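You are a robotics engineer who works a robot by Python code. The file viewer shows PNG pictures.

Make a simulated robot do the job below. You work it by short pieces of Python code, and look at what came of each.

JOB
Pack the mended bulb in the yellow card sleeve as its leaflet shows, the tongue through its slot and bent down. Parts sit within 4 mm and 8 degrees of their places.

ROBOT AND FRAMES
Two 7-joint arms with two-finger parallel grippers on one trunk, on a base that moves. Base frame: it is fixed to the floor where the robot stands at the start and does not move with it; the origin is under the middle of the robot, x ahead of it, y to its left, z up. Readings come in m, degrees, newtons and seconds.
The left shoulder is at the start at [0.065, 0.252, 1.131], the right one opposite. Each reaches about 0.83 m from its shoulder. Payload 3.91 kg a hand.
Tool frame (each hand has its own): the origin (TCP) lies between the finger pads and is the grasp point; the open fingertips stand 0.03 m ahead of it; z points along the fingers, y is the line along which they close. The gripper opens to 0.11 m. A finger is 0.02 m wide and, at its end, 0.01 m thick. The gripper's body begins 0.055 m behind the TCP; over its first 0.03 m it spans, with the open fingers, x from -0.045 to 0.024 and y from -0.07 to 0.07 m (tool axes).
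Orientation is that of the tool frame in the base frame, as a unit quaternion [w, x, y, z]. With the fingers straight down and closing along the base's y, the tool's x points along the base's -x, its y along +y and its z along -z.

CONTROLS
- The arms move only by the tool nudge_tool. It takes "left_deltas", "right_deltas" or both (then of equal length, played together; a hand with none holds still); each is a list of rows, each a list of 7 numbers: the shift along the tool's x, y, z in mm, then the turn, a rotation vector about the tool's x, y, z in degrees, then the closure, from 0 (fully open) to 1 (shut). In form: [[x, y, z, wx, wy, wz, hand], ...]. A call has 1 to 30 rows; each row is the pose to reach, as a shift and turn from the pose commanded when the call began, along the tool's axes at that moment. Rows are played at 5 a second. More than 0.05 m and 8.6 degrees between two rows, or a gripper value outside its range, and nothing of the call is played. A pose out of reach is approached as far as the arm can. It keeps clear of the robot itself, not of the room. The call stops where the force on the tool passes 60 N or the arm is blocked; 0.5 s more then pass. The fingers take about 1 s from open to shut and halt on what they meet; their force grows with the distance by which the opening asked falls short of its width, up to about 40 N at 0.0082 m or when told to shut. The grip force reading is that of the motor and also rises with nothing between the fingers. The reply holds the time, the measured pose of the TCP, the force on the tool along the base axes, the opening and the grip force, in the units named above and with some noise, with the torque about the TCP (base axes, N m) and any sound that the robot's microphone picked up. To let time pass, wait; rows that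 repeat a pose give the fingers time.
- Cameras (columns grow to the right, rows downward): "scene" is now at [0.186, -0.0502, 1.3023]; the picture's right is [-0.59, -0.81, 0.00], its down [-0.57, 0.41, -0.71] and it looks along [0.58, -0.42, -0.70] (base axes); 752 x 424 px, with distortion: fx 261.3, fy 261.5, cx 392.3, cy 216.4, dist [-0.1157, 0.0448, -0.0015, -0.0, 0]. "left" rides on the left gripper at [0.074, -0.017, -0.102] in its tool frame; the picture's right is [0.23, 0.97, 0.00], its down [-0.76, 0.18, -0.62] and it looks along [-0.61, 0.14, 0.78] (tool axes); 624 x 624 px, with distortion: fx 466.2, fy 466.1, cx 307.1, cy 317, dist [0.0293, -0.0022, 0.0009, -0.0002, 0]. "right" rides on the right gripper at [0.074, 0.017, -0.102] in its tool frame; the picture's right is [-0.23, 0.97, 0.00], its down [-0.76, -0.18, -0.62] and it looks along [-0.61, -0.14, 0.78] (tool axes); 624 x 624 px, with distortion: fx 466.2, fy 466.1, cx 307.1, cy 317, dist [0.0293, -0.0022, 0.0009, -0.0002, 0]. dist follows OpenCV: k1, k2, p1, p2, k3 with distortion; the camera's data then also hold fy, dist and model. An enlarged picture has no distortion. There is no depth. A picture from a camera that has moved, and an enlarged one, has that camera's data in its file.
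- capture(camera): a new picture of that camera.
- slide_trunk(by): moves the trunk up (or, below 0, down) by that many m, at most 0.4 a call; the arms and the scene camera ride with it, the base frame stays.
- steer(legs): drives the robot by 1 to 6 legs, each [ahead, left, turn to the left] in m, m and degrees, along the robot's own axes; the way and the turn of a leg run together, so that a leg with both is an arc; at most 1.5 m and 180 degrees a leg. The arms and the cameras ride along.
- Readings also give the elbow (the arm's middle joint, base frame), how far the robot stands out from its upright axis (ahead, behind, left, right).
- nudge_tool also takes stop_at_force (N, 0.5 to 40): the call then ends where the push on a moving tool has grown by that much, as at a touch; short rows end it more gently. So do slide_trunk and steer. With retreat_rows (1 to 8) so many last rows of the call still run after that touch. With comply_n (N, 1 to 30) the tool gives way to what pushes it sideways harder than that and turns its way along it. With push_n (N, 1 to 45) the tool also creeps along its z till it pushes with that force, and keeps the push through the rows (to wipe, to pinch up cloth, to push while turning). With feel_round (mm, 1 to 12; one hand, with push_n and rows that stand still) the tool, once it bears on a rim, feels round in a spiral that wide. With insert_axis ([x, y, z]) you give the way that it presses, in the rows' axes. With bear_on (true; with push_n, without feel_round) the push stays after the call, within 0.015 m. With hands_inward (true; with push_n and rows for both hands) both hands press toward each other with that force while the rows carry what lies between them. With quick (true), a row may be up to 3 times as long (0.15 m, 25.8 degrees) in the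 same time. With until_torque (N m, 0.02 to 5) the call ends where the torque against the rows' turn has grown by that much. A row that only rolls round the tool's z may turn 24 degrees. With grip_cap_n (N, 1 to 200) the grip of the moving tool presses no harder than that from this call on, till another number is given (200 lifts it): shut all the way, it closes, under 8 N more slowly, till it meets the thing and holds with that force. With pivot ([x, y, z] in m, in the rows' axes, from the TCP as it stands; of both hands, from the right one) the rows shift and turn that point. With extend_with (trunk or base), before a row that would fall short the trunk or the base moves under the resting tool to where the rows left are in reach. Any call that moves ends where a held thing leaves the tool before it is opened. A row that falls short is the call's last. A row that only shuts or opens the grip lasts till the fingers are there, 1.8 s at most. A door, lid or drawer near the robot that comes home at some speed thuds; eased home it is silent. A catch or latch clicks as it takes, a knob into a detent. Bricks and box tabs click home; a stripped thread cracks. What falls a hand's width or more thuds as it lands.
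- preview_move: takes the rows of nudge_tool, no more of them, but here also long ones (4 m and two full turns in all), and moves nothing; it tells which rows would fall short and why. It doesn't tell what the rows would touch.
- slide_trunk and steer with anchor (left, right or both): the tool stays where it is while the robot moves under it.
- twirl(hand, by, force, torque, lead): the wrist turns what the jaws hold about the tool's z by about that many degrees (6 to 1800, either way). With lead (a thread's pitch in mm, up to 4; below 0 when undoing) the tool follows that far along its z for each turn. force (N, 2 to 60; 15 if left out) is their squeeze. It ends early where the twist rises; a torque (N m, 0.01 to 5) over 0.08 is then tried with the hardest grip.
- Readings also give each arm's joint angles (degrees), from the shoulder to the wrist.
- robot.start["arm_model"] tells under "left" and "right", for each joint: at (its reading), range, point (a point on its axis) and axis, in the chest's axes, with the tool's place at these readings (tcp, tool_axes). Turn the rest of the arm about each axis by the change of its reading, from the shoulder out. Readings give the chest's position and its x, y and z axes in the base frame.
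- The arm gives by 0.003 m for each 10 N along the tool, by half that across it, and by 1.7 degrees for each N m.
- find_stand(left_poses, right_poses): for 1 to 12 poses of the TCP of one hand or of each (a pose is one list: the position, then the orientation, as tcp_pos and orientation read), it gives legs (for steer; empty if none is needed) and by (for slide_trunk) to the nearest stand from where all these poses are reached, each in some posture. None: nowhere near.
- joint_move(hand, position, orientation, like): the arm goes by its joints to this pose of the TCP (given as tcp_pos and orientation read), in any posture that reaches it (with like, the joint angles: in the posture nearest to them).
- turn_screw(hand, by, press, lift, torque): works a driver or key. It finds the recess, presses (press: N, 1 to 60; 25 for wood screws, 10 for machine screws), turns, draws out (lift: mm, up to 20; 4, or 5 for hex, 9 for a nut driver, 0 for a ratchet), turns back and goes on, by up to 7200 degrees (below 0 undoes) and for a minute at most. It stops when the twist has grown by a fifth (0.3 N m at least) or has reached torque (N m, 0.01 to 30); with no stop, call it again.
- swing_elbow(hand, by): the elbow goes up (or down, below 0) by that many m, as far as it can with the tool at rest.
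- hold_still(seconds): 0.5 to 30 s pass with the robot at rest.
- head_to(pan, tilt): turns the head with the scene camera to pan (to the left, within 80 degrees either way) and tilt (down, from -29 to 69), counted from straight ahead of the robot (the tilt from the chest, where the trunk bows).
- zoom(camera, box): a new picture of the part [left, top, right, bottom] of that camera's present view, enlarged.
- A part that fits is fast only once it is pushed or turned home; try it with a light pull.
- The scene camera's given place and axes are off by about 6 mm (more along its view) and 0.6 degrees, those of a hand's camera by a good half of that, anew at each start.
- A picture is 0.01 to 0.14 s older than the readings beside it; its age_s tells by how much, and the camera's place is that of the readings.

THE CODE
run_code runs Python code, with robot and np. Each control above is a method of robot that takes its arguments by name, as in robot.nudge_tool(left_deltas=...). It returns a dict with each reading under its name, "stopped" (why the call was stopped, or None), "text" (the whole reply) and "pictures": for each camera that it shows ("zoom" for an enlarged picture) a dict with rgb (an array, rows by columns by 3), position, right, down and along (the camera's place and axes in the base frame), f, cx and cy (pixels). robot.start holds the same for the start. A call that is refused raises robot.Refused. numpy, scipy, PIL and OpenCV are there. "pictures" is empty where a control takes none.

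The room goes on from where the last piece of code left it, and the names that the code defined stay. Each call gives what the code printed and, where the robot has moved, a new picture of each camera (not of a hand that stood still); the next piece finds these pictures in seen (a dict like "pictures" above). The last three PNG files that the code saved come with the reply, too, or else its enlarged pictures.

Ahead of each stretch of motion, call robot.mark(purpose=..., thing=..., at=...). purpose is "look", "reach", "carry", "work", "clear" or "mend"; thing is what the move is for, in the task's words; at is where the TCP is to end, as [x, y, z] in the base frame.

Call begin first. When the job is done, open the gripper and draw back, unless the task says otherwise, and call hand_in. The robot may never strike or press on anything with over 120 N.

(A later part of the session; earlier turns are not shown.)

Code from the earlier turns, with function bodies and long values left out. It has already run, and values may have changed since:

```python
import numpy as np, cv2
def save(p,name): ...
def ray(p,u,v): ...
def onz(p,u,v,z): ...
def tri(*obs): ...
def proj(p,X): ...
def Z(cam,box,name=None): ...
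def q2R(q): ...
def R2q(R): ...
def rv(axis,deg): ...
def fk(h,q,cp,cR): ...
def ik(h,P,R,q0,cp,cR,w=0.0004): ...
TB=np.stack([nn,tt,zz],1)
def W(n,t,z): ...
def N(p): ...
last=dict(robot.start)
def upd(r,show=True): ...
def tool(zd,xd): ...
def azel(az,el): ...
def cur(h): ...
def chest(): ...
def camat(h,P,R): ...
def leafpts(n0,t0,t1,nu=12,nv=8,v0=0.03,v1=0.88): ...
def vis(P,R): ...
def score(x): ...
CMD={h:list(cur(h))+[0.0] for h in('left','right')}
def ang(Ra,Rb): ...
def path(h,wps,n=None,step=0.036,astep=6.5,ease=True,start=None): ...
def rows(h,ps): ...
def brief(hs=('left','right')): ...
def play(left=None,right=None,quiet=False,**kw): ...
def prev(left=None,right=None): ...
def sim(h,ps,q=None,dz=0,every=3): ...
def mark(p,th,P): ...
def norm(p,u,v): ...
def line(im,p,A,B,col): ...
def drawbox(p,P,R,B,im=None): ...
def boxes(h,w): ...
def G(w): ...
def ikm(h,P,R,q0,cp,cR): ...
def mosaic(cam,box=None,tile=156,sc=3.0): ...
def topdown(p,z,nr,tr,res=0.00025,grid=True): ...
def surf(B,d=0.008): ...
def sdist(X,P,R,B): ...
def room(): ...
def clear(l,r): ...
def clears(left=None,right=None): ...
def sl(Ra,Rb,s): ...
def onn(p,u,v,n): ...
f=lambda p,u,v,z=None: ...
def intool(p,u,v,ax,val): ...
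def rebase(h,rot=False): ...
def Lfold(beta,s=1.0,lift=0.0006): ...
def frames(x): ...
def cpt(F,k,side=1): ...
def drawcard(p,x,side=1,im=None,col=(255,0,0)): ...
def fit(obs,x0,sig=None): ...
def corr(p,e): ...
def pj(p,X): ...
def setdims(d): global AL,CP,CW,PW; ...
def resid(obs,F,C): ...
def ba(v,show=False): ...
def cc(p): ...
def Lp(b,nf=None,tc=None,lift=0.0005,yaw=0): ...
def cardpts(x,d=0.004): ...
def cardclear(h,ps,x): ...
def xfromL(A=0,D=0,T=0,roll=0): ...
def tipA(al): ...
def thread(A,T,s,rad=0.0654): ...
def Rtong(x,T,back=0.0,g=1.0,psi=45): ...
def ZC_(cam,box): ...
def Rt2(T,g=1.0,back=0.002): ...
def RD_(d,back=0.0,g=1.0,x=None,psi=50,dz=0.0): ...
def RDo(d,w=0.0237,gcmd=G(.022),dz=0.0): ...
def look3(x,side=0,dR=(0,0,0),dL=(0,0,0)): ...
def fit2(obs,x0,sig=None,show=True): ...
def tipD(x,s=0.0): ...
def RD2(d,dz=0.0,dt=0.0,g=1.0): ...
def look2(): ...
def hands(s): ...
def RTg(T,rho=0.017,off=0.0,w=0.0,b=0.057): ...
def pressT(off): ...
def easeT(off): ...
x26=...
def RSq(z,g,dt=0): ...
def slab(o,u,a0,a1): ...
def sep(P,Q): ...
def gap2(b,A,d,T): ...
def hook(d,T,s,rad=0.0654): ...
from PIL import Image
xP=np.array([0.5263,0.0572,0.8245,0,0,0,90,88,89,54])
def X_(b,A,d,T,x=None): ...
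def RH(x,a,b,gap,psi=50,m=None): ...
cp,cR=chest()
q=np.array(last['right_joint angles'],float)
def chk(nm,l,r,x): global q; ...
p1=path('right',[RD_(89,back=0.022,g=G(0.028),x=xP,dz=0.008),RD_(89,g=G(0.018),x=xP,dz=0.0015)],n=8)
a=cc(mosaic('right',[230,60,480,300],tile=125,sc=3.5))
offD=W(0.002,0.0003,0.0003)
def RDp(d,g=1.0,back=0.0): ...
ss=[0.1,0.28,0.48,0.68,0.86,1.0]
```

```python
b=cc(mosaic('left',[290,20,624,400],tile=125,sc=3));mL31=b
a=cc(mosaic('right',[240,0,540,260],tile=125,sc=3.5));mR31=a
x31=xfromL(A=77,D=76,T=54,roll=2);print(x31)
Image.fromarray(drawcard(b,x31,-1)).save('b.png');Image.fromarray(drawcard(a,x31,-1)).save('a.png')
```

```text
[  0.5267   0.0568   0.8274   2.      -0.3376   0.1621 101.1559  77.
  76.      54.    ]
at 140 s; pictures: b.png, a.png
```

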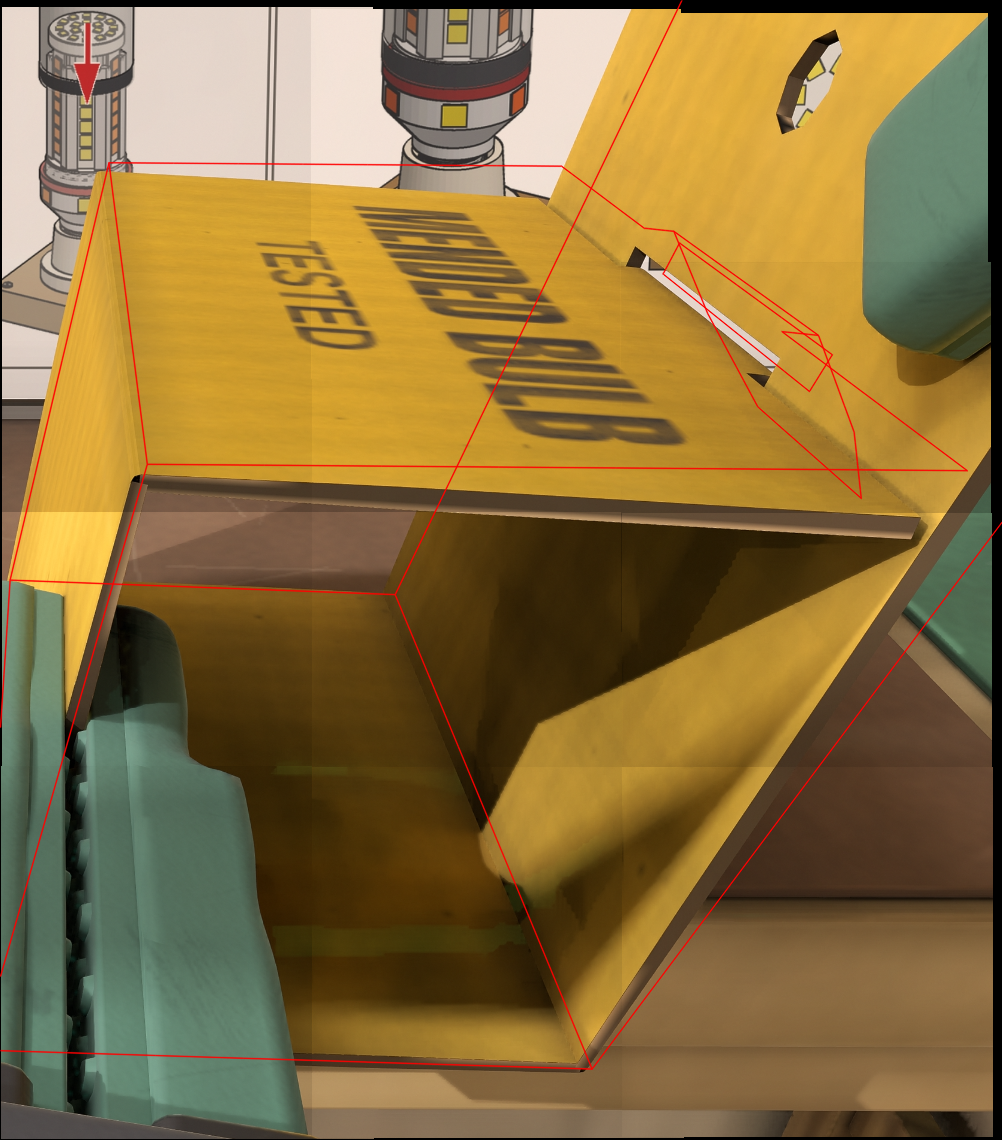

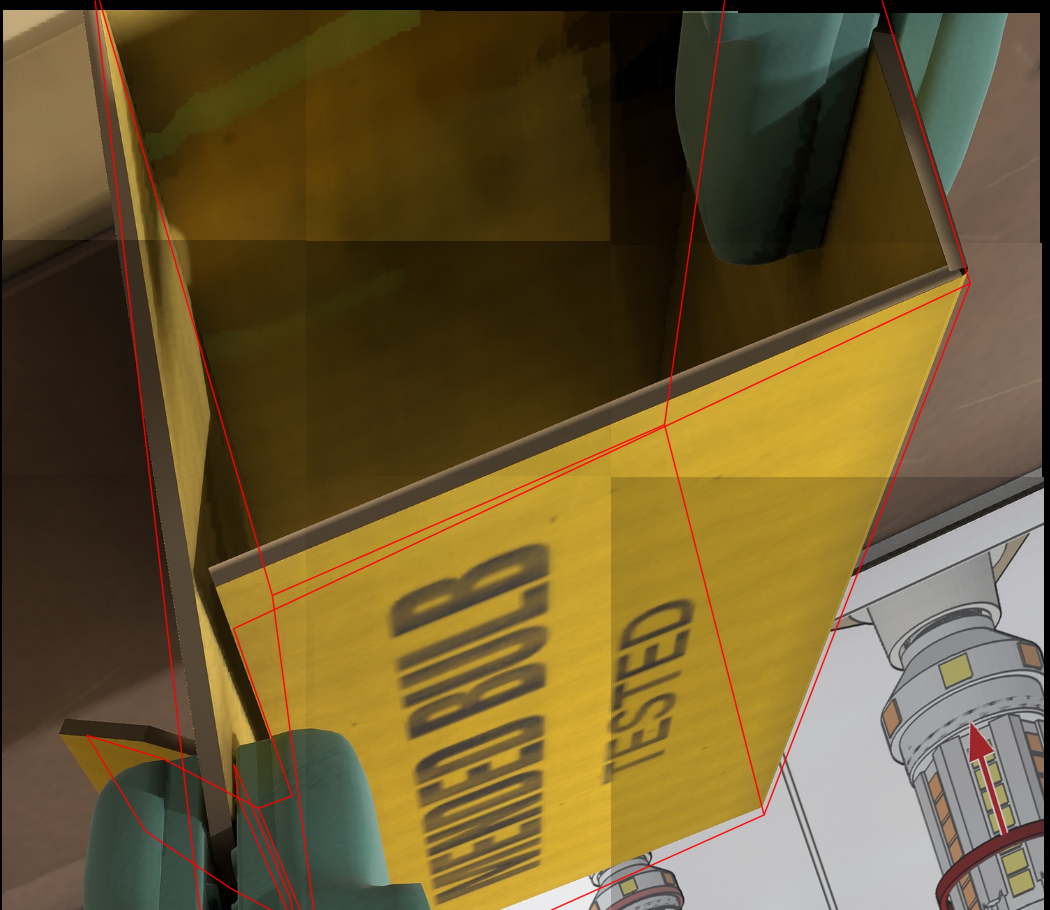

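```python
obs=[(mL31,'c1f',(141,483),0),(mL31,'af',(921,516),-1),(mL31,'af',(913,539),1),(mL31,'c1b',(97,170),-1),(mL31,'ab',(546,201),-1),(mL31,'c3f',(583,1066),0),(mL31,('c2f','c3f'),(300,1057),0),(mL31,('c3f','fr'),(965,500),0),(mL31,('c3b','br'),(630,10),1),
(mR31,'c1f',(959,270),0),(mR31,'af',(216,587),-1),(mR31,'af',(209,568),1),(mR31,'c1b',(762,807),-1),(mR31,('c3f','fr'),(88,30),-1),(mR31,('c3f','fr'),(196,750),-1),(mR31,'tf',(59,734),-1),(mR31,'tf',(64,719),1)]
x31=fit2(obs,x31,sig=[.003]*3+[5,1,1]+[10]*4)
for A in(80,76,72):
  print(A,[np.round(thread(A,54,s),1).tolist() for s in(0.0263,.024,.018,.012,.006,0,-.004)])
```

```text
fit [0.5268 0.0562 0.8264] [ 2.3 -0.2  0.3 99.9 81.1 78.5 40.8] res [-0.4 -0.1  0.3  1.  -0.  -1.3  0.5  0.4 -2.7 -0.8 -0.4 -0.2  0.1 -0.6
 -2.1 -0.6 -0.  -0.5 -0.6 -0.1  0.9  0.9  0.5 -0.4  1.9 -0.6 -0.8 -0.4
  0.3]
80 [[99.8, 80.2, 134.0], [100.2, 77.8, 132.0], [96.7, 78.0, 128.7], [93.5, 77.7, 125.2], [90.5, 76.9, 121.4], [87.8, 75.6, 117.5], [86.2, 74.5, 114.8]]
76 [[103.8, 76.2, 130.0], [104.4, 73.6, 128.0], [101.1, 73.5, 124.6], [98.1, 73.0, 121.1], [95.4, 71.9, 117.3], [93.0, 70.3, 113.3], [91.6, 68.9, 110.6]]
72 [[107.8, 72.2, 126.1], [108.5, 69.4, 123.9], [105.5, 69.0, 120.5], [102.8, 68.1, 116.9], [100.4, 66.7, 113.1], [98.3, 64.7, 109.0], [97.1, 63.1, 106.2]]
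at 140 s; pictures: none, as the robot has not moved
```

```python
bd=[(103.5,75),(102,73.5),(99.5,72),(96.5,70),(93,67.5),(89,65),(85,62),(80.5,59.5),(76,57),(72,55),(70,54)]
mark('mend','tongue of the yellow card sleeve',RDp(54)[0])
r=play(left=[Lp(b,lift=0.0005) for b,d in bd],right=[RDp(d) for b,d in bd],stop_at_force=11)
```

```text
t 142.8 stopped: None ["left joints allow a turn about the tool's z of: [140.0, -230.0]", "right joints allow a turn about the tool's z of: [160.0, -330.0]"] trunk [-0.485, 0.03]
left P [0.5222 0.0691 0.8544] err [ 0.4 -0.2 -0.1] 0.3 z [1.    0.001 0.004] x [-0.004  0.345  0.938] F [ 2.6 -2.5  0.6] M [-0.12 -0.05  0.04] w 0.0006 40.1 q [44.7, -4.5, -87.8, 68.8, -61.5, -79.4, -56.3] elb [0.261 0.356 0.946]
right P [ 0.525  -0.0709  0.9097] err [-1.5 -0.9  0.2] 0.5 z [ 0.637  0.457 -0.62 ] x [-0.771  0.374 -0.516] F [-1.6  3.1 -0.2] M [0.19 0.09 0.13] w 0.0013 35.2 q [87.6, 65.2, -110.5, 119.7, 8.9, -25.7, 118.8] elb [ 0.255 -0.383  1.174]
at 143 s; pictures: scene, right, left
```

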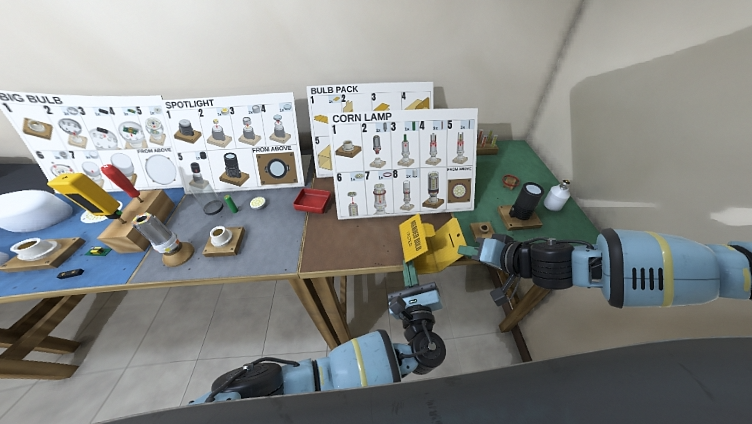

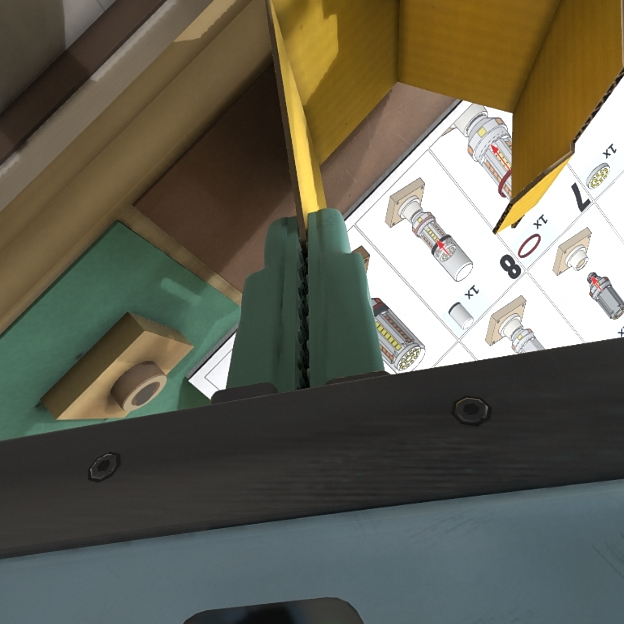

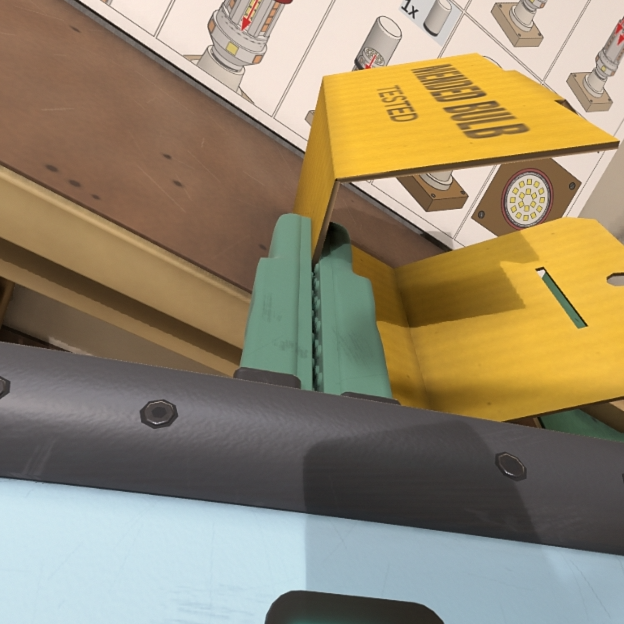

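```python
b=cc(mosaic('left',[290,20,624,440],tile=125,sc=3));mL32=b
a=cc(mosaic('right',[360,0,624,260],tile=125,sc=4));mR32=a
x32=xfromL(A=72,D=54,T=54,roll=0);print(x32)
Image.fromarray(drawcard(b,x32,-1)).save('b.png');Image.fromarray(drawcard(a,x32,-1)).save('a.png')
```

```text
[ 0.527   0.0577  0.8234  0.     -0.2026  0.0733 69.7995 72.     54.
 54.    ]
at 143 s; pictures: b.png, a.png
```

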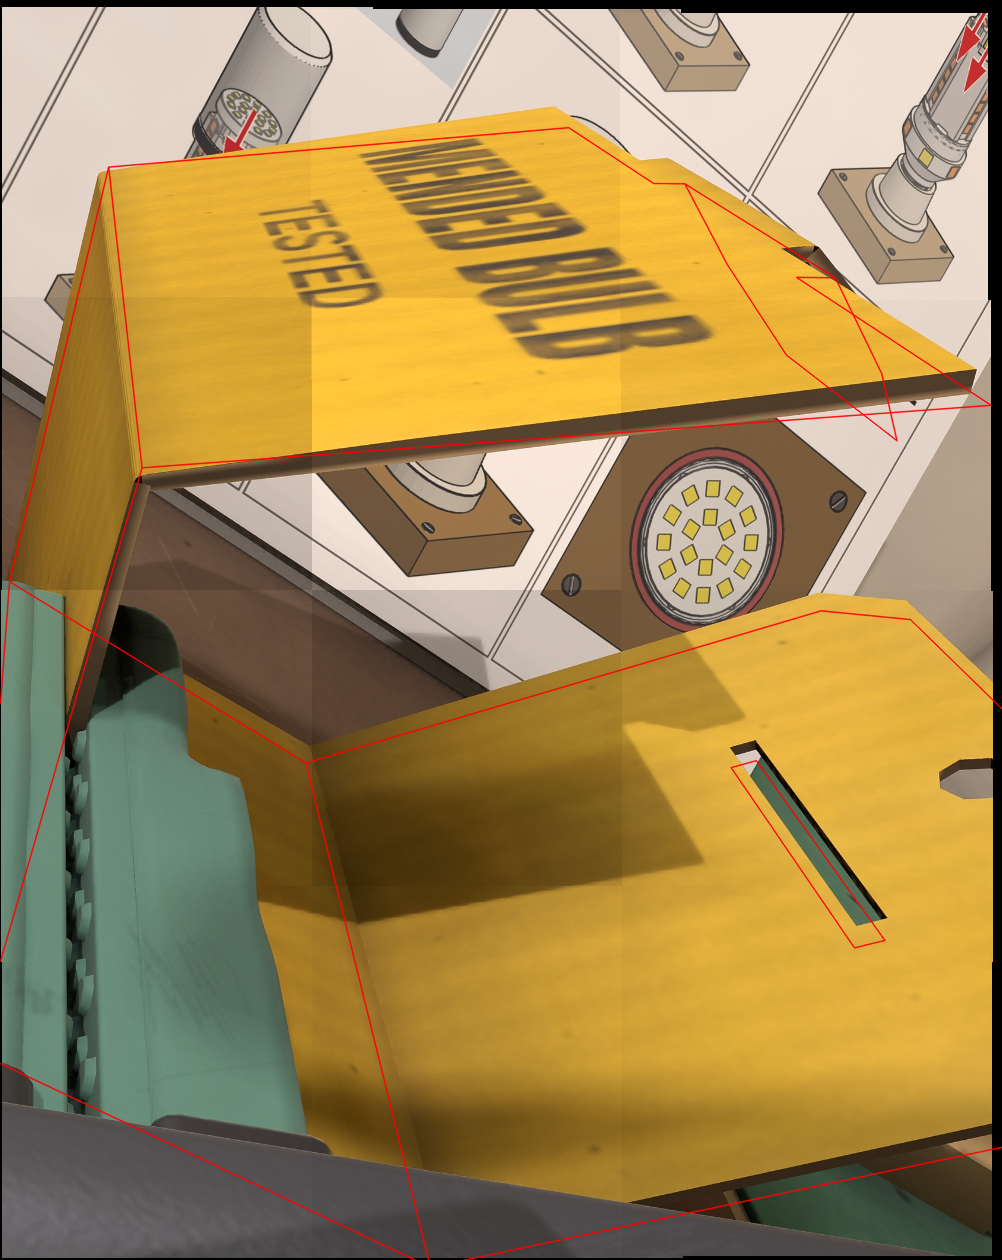

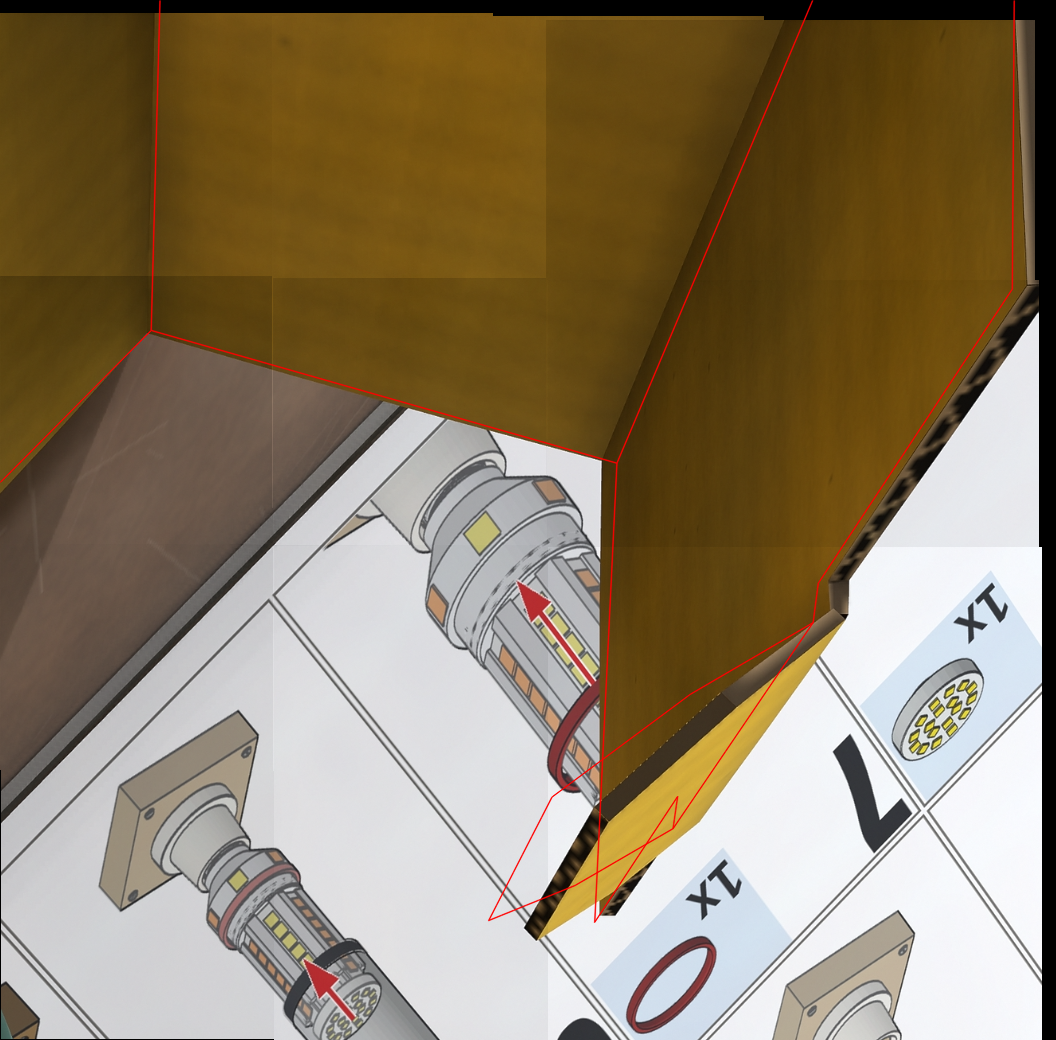

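```python
obs=[(mL32,'c1f',(142,483),0),(mL32,'af',(977,369),-1),(mL32,'af',(971,392),1),(mL32,'c1b',(100,171),-1),(mL32,'ab',(554,106),-1),(mL32,'c3b',(311,745),1),(mL32,'br',(821,592),1),(mL32,'br2',(906,600),1),(mL32,'s4',(730,747),1),(mL32,'s1',(887,918),1),(mL32,('c3f','fr'),(630,1202),1),(mL32,('c3f','fr'),(990,1124),1),
(mR32,'af',(1027,285),1),(mR32,'trf',(829,581),1),(mR32,'trf',(849,579),-1),(mR32,'tcf',(831,609),1),(mR32,'c1b',(602,460),1),(mR32,'c2b',(147,333),1),(mR32,'ab',(600,915),1),(mR32,'ab',(615,915),-1),(mR32,'tf',(609,821),-1),(mR32,'tf',(594,807),1),(mR32,'tb',(537,941),-1),(mR32,'tb',(524,928),1)]
x32=fit2(obs,x32,sig=[.003]*3+[5,1,1]+[10]*4)
```

```text
fit [0.5272 0.0567 0.8229] [-1.8  0.   0.4 71.  69.9 52.  48.5] res [-0.2  0.   0.1  0.5  0.3 -0.5 -0.9  0.1  0.9  0.3 -0.7  0.2 -1.   0.3
  1.1  0.2  0.5  0.4 -0.2 -0.5  0.3  0.4  0.   0.9 -0.  -1.  -0.  -0.2
  1.  -1.8 -0.7  0.3  0.6  0.7  0.6 -0.2 -0.2 -0.1 -1.   0.3  0.2  1.1
 -0.9 -0.5  0.3  0.5]
at 143 s; pictures: none, as the robot has not moved
```

```python
xH=x32.copy();xH[:3]+=[-0.0007,-0.0007,0.0005];xH[4:6]=0
pre=RH(xH,0.097,0.063,0.027,60,m=0.001)
w1=RDp(54,g=G(0.027),back=0.03)
w2=RH(xH,0.128,0.03,0.027,58,m=0.012)
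p2=[RDp(54,g=G(0.012)),RDp(54,g=G(0.022),back=0.004)]
p2+=path('right',[w1,w2,pre],start=p2[-1],n=9)
clears(None,p2)
for ps in p2: print(np.round(N(ps[0]),3),cardclear('right',ps,x32))
prev(None,p2);sim('right',p2,every=2)
```

```text
hand-hand [73, 77, 85, 88, 91, 96, 103, 108, 111, 101, 96]
L-room [20, 20, 20, 20, 20, 20, 20, 20, 20, 20, 20]
R-room [57, 58, 65, 79, 93, 104, 112, 116, 114, 108, 104]
[ 0.527 -0.07   0.91 ] {'C': 75, 'B': 116, 'A': 77, 'T': 57, 'D': 6}
[ 0.524 -0.072  0.912] {'C': 79, 'B': 116, 'A': 73, 'T': 54, 'D': 11}
[ 0.517 -0.077  0.918] {'C': 86, 'B': 122, 'A': 76, 'T': 59, 'D': 11}
[ 0.507 -0.084  0.929] {'C': 100, 'B': 132, 'A': 79, 'T': 68, 'D': 14}
[ 0.505 -0.083  0.944] {'C': 110, 'B': 136, 'A': 78, 'T': 70, 'D': 14}
[ 0.512 -0.074  0.958] {'C': 114, 'B': 135, 'A': 73, 'T': 65, 'D': 16}
[ 0.525 -0.06   0.97 ] {'C': 117, 'B': 131, 'A': 66, 'T': 57, 'D': 29}
[ 0.54  -0.045  0.976] {'C': 117, 'B': 124, 'A': 60, 'T': 45, 'D': 44}
[ 0.555 -0.031  0.974] {'C': 112, 'B': 113, 'A': 49, 'T': 29, 'D': 47}
[ 0.568 -0.02   0.968] {'C': 105, 'B': 101, 'A': 37, 'T': 17, 'D': 46}
[ 0.574 -0.014  0.964] {'C': 101, 'B': 94, 'A': 31, 'T': 10, 'D': 39}
every row is in reach
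0 [  88.   65. -110.  120.    9.  -26.  119.] 0.0 0.0 elb [ 0.26 -0.38  1.17] wr [ 0.4  -0.16  1.03]
2 [  89.   67. -111.  122.   10.  -26.  118.] 0.0 0.0 elb [ 0.25 -0.39  1.18] wr [ 0.39 -0.16  1.04]
4 [  95.   72. -114.  125.   18.  -22.  113.] 0.0 0.0 elb [ 0.23 -0.4   1.2 ] wr [ 0.39 -0.18  1.06]
6 [ 105.   68. -120.  122.   31.  -14.  110.] 0.0 0.0 elb [ 0.25 -0.39  1.22] wr [ 0.42 -0.17  1.08]
8 [ 108.   60. -123.  115.   37.   -9.  111.] 0.0 0.0 elb [ 0.29 -0.37  1.23] wr [ 0.46 -0.15  1.08]
10 [ 107.   54. -123.  110.   38.   -7.  112.] 0.0 0.0 elb [ 0.32 -0.35  1.23] wr [ 0.48 -0.14  1.07]
at 143 s; pictures: scene
```

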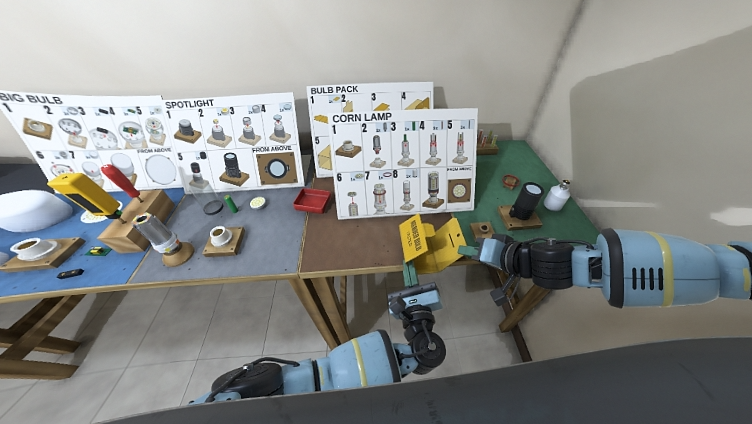

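```python
mark('mend','tongue of the yellow card sleeve',pre[0])
r=play(right=p2)
b=cc(mosaic('left',[400,0,624,250],tile=125,sc=4));mL33=b
a=cc(mosaic('right',[200,0,500,320],tile=110,sc=3.5));mR33=a
Image.fromarray(drawcard(b,x32,-1)).save('b.png');Image.fromarray(drawcard(a,xH,-1)).save('a.png')
```

```text
t 145.4 stopped: None ["right joints allow a turn about the tool's z of: [100.0, -360.0]"] trunk [-0.485, 0.03]
right P [ 0.5756 -0.0136  0.9625] err [ 1.2  0.8 -1.6] 0.3 z [ 0.496  0.656 -0.569] x [-0.869  0.375 -0.324] F [ 0.3 -0.3 -0.6] M [-0.02 -0.02 -0.04] w 0.0274 0.1 q [107.3, 54.1, -123.4, 109.7, 39.3, -6.7, 110.9] elb [ 0.315 -0.348  1.227]
at 145 s; pictures: scene, right, b.png, a.png
```

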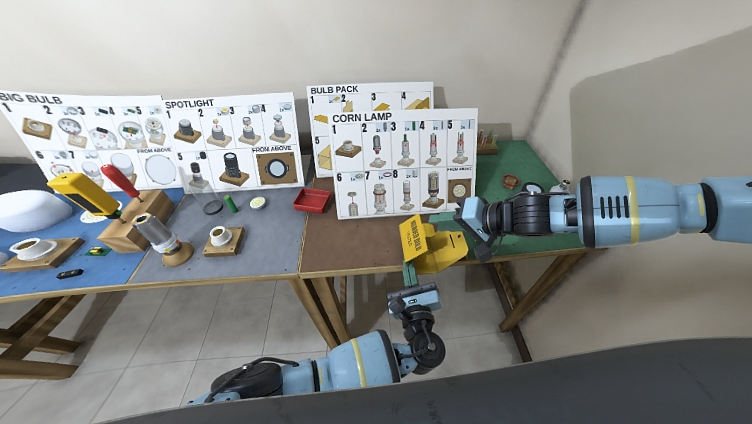

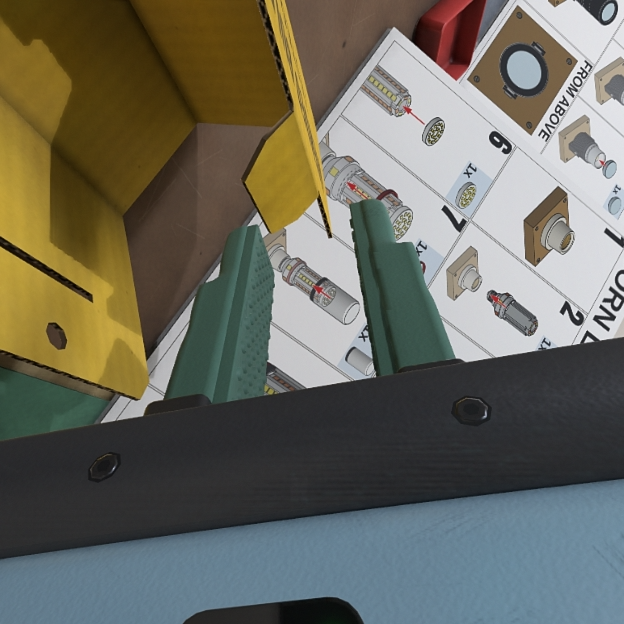

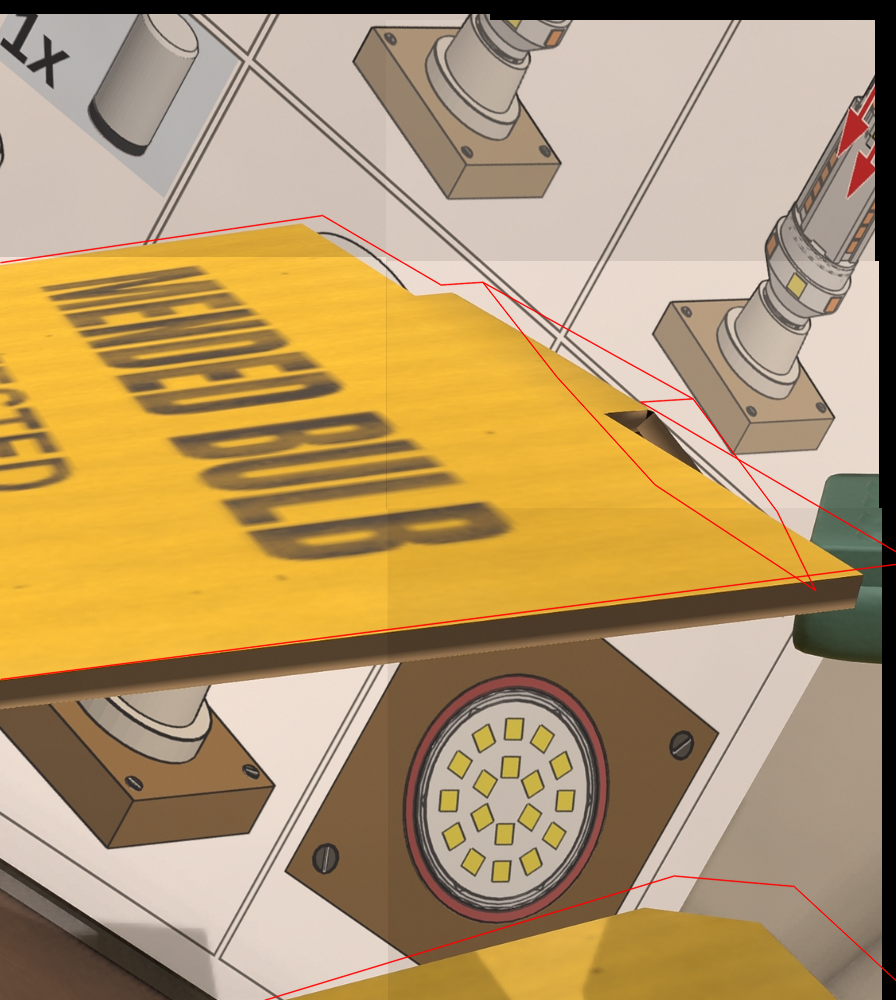

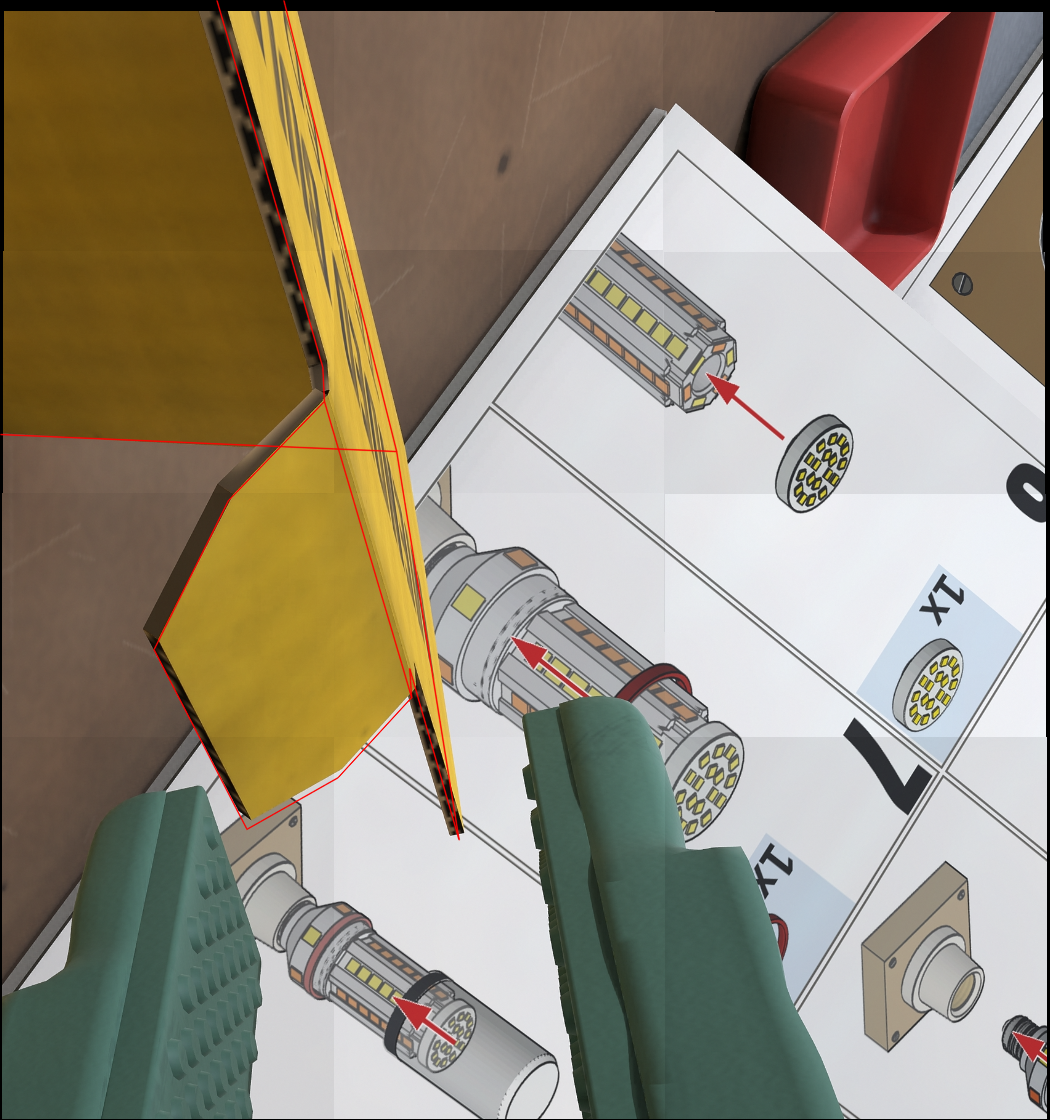

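```python
print(cardclear('right',RH(xH,0.043,0.063,0.0135,60),X_(71,69.9,50,150,xH)),clear(tuple(CMD['left']),RH(xH,0.043,0.063,0.0135,60)))
p3=[RH(xH,a_,0.063,0.027,60,m=0.0003) for a_ in(0.094,0.088,0.081,0.074,0.068,0.063,0.061)]
mark('mend','tongue of the yellow card sleeve',RH(xH,0.043,0.063,0.0135,60)[0])
r=play(right=p3)
a=cc(mosaic('right',[210,130,440,380],tile=125,sc=4));mR34=a
Image.fromarray(drawcard(a,X_(71,69.9,50,120,xH),-1)).save('a.png')
```

```text
{'C': 68, 'B': 38, 'A': 1, 'T': 0, 'D': 15} [47 20 70]
t 147.0 stopped: None ["right joints allow a turn about the tool's z of: [160.0, -360.0]"] trunk [-0.485, 0.03]
right P [0.5734 0.0128 0.9394] err [-1.1 -0.4 -1.7] 0.3 z [ 0.496  0.656 -0.569] x [-0.869  0.375 -0.324] F [-1.  -0.6  0.5] M [-0.06  0.03  0.01] w 0.0275 0.2 q [97.0, 51.5, -114.0, 108.0, 34.5, -11.2, 112.0] elb [ 0.324 -0.338  1.193]
at 147 s; pictures: scene, right, a.png
```

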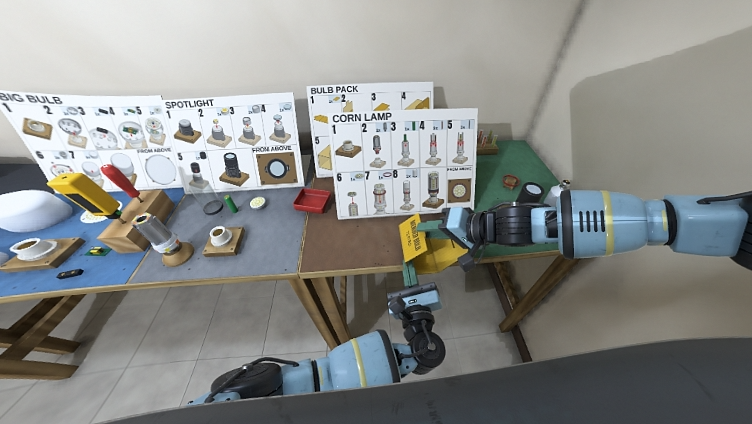

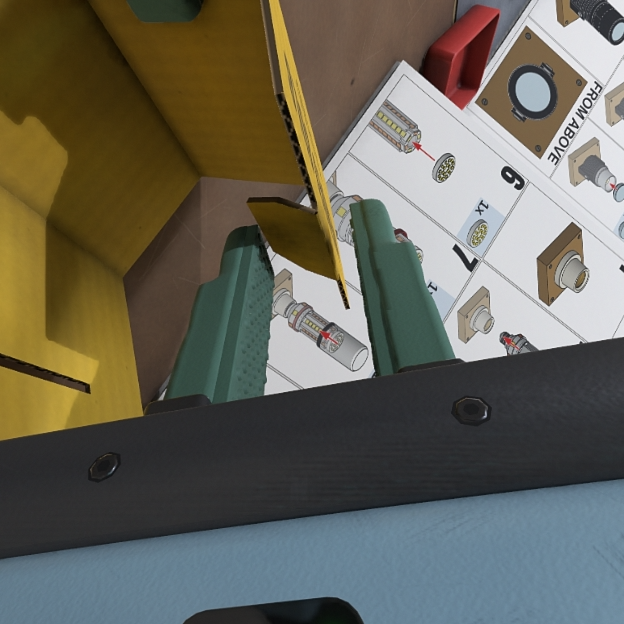

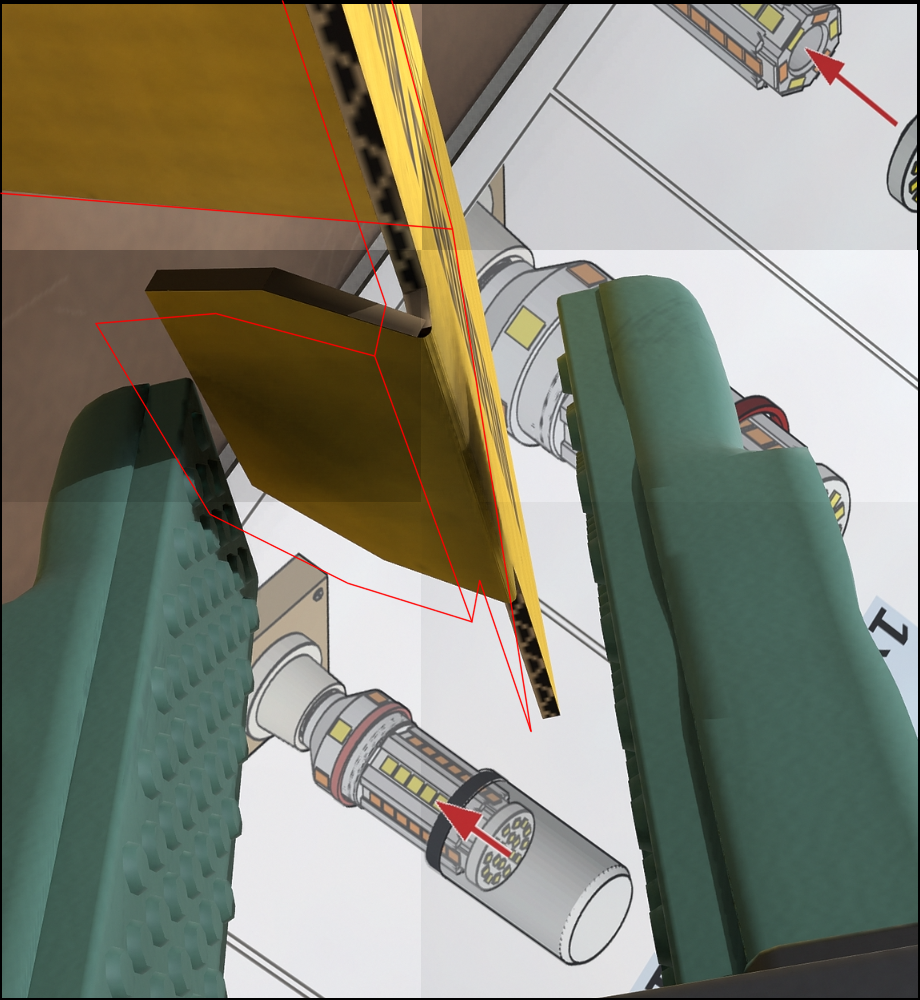

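```python
p4=[RH(xH,a_,0.063,g_,60,m=m_) for a_,g_,m_ in((0.058,0.023,0.0003),(0.053,0.018,0.001),(0.048,0.014,0.0025),(0.045,0.014,0.004),(0.044,0.014,0.0045))]
r=play(right=p4)
a=cc(mosaic('right',[220,100,420,370],tile=104,sc=4.5));mR35=a
Image.fromarray(drawcard(a,X_(71,69.9,50,150,xH),-1)).save('a.png');save(a,'b.png')
```

```text
t 148.5 stopped: None ["right joints allow a turn about the tool's z of: [160.0, -360.0]"] trunk [-0.485, 0.03]
right P [0.5732 0.0231 0.9259] err [-1.3 -0.2 -0.9] 0.3 z [ 0.496  0.656 -0.569] x [-0.869  0.375 -0.324] F [-0.1 -0.3  0.3] M [ 0.03 -0.01  0.  ] w 0.0137 1.0 q [92.7, 50.2, -110.7, 106.9, 32.2, -12.3, 112.5] elb [ 0.326 -0.329  1.175]
at 149 s; pictures: scene, right, a.png, b.png
```

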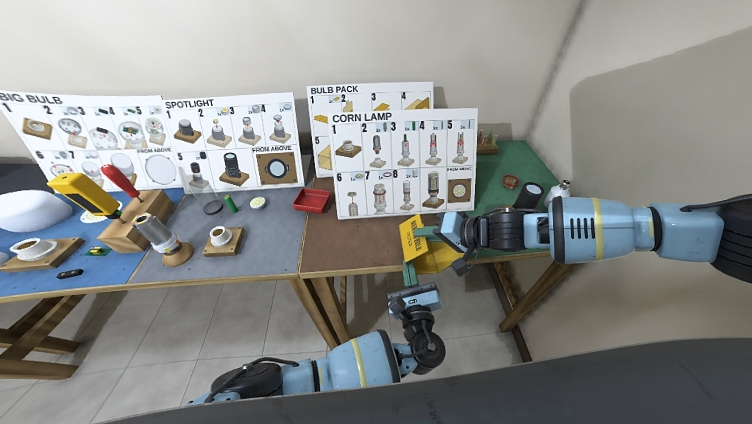

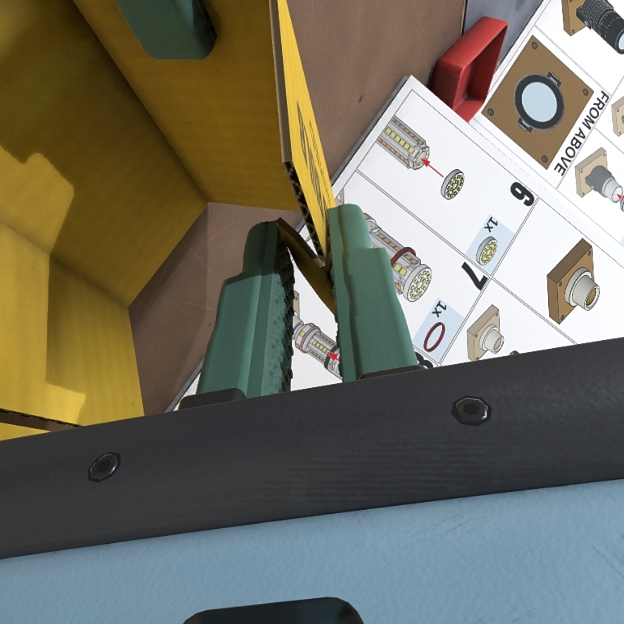

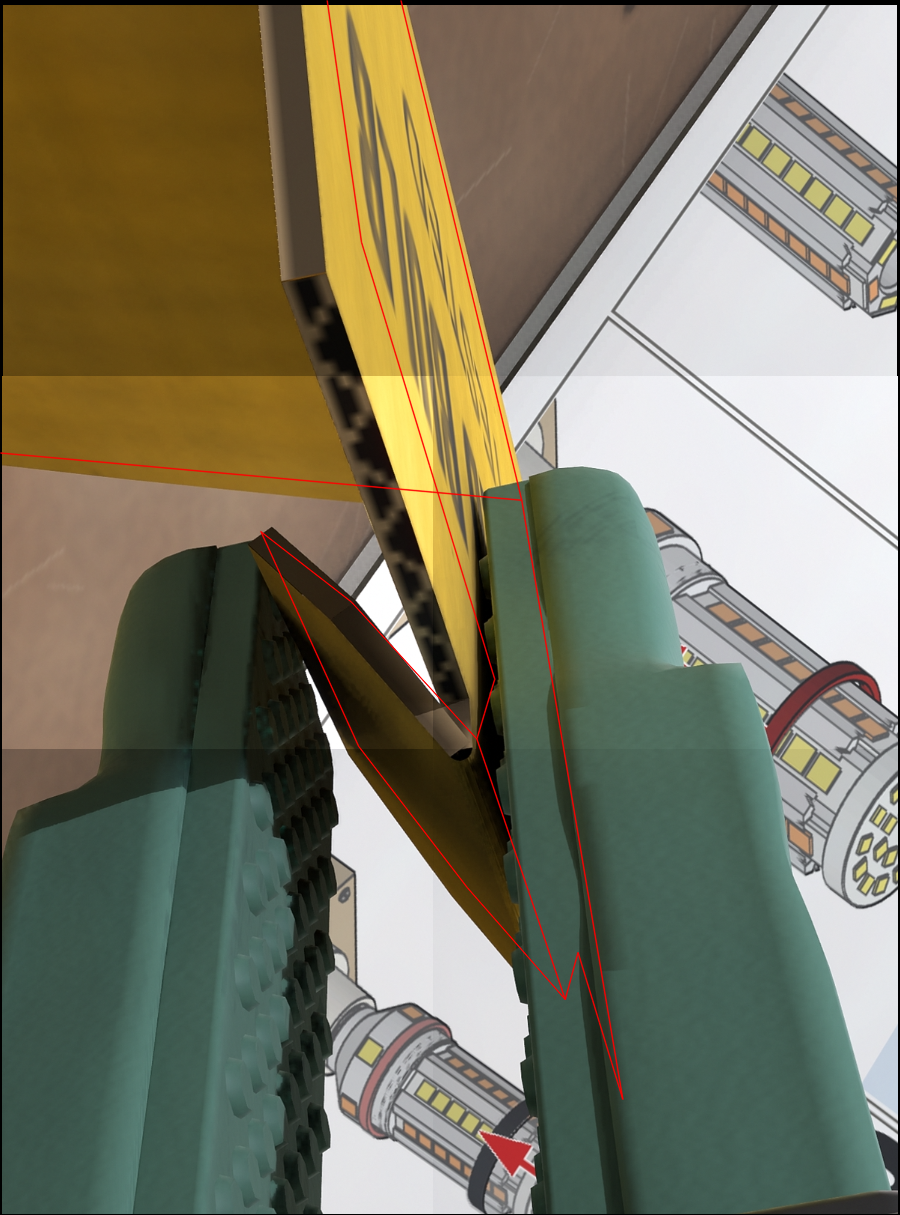

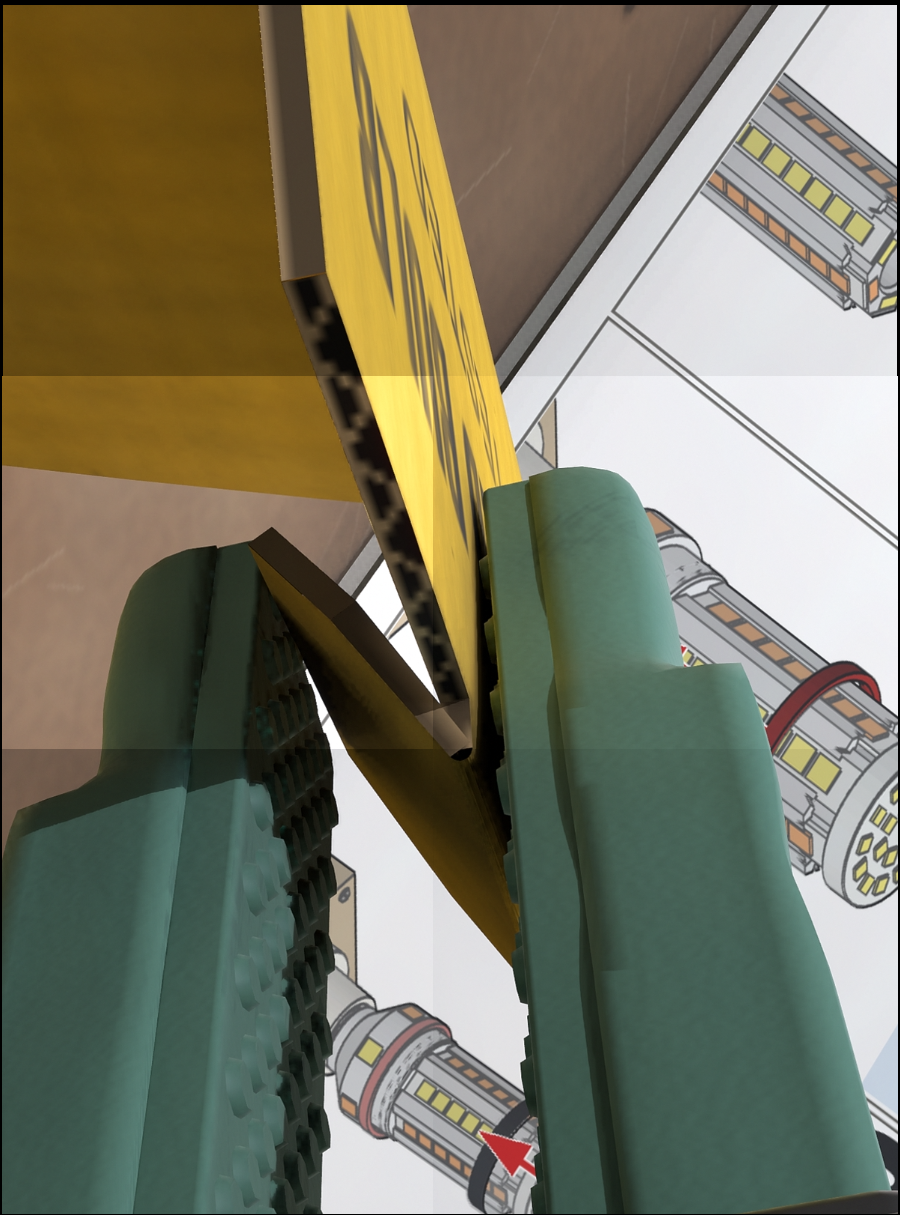

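```python
fk1=RH(xH,0.048,0.014,0.014,58,m=0.002)
p5=path('right',[fk1],n=5);clears(None,p5);print(cardclear('right',fk1,X_(71,69.9,50,88,xH)))
if min(clear(tuple(CMD['left']),fk1))>=18:
    r=upd(robot.hold_still(seconds=5),False)
    mark('mend','top panel of the yellow card sleeve',fk1[0])
    r=play(right=p5)
    a=cc(mosaic('right',[200,130,420,400],tile=104,sc=4.5));mR36=a
    Image.fromarray(drawcard(a,X_(71,69.9,50,88,xH),-1)).save('a.png')
    b=cc(mosaic('left',[300,20,624,440],tile=125,sc=3));mL36=b;save(b,'b.png')
```

```text
hand-hand [45, 41, 41, 39, 38]
L-room [20, 20, 20, 20, 20]
R-room [72, 73, 75, 78, 80]
{'C': 74, 'B': 43, 'A': 5, 'T': 19, 'D': 24}
t 154.9 stopped: None ["right joints allow a turn about the tool's z of: [150.0, -360.0]"] trunk [-0.485, 0.03]
right P [0.5234 0.0222 0.931 ] err [-1.2 -0.1  0.1] 0.4 z [ 0.53   0.637 -0.559] x [-0.848  0.403 -0.344] F [0.  1.1 0. ] M [-0.    0.03 -0.01] w 0.0139 0.1 q [83.4, 56.2, -102.2, 118.3, 20.3, -21.7, 118.0] elb [ 0.294 -0.355  1.151]
at 155 s; pictures: scene, right, a.png, b.png
```

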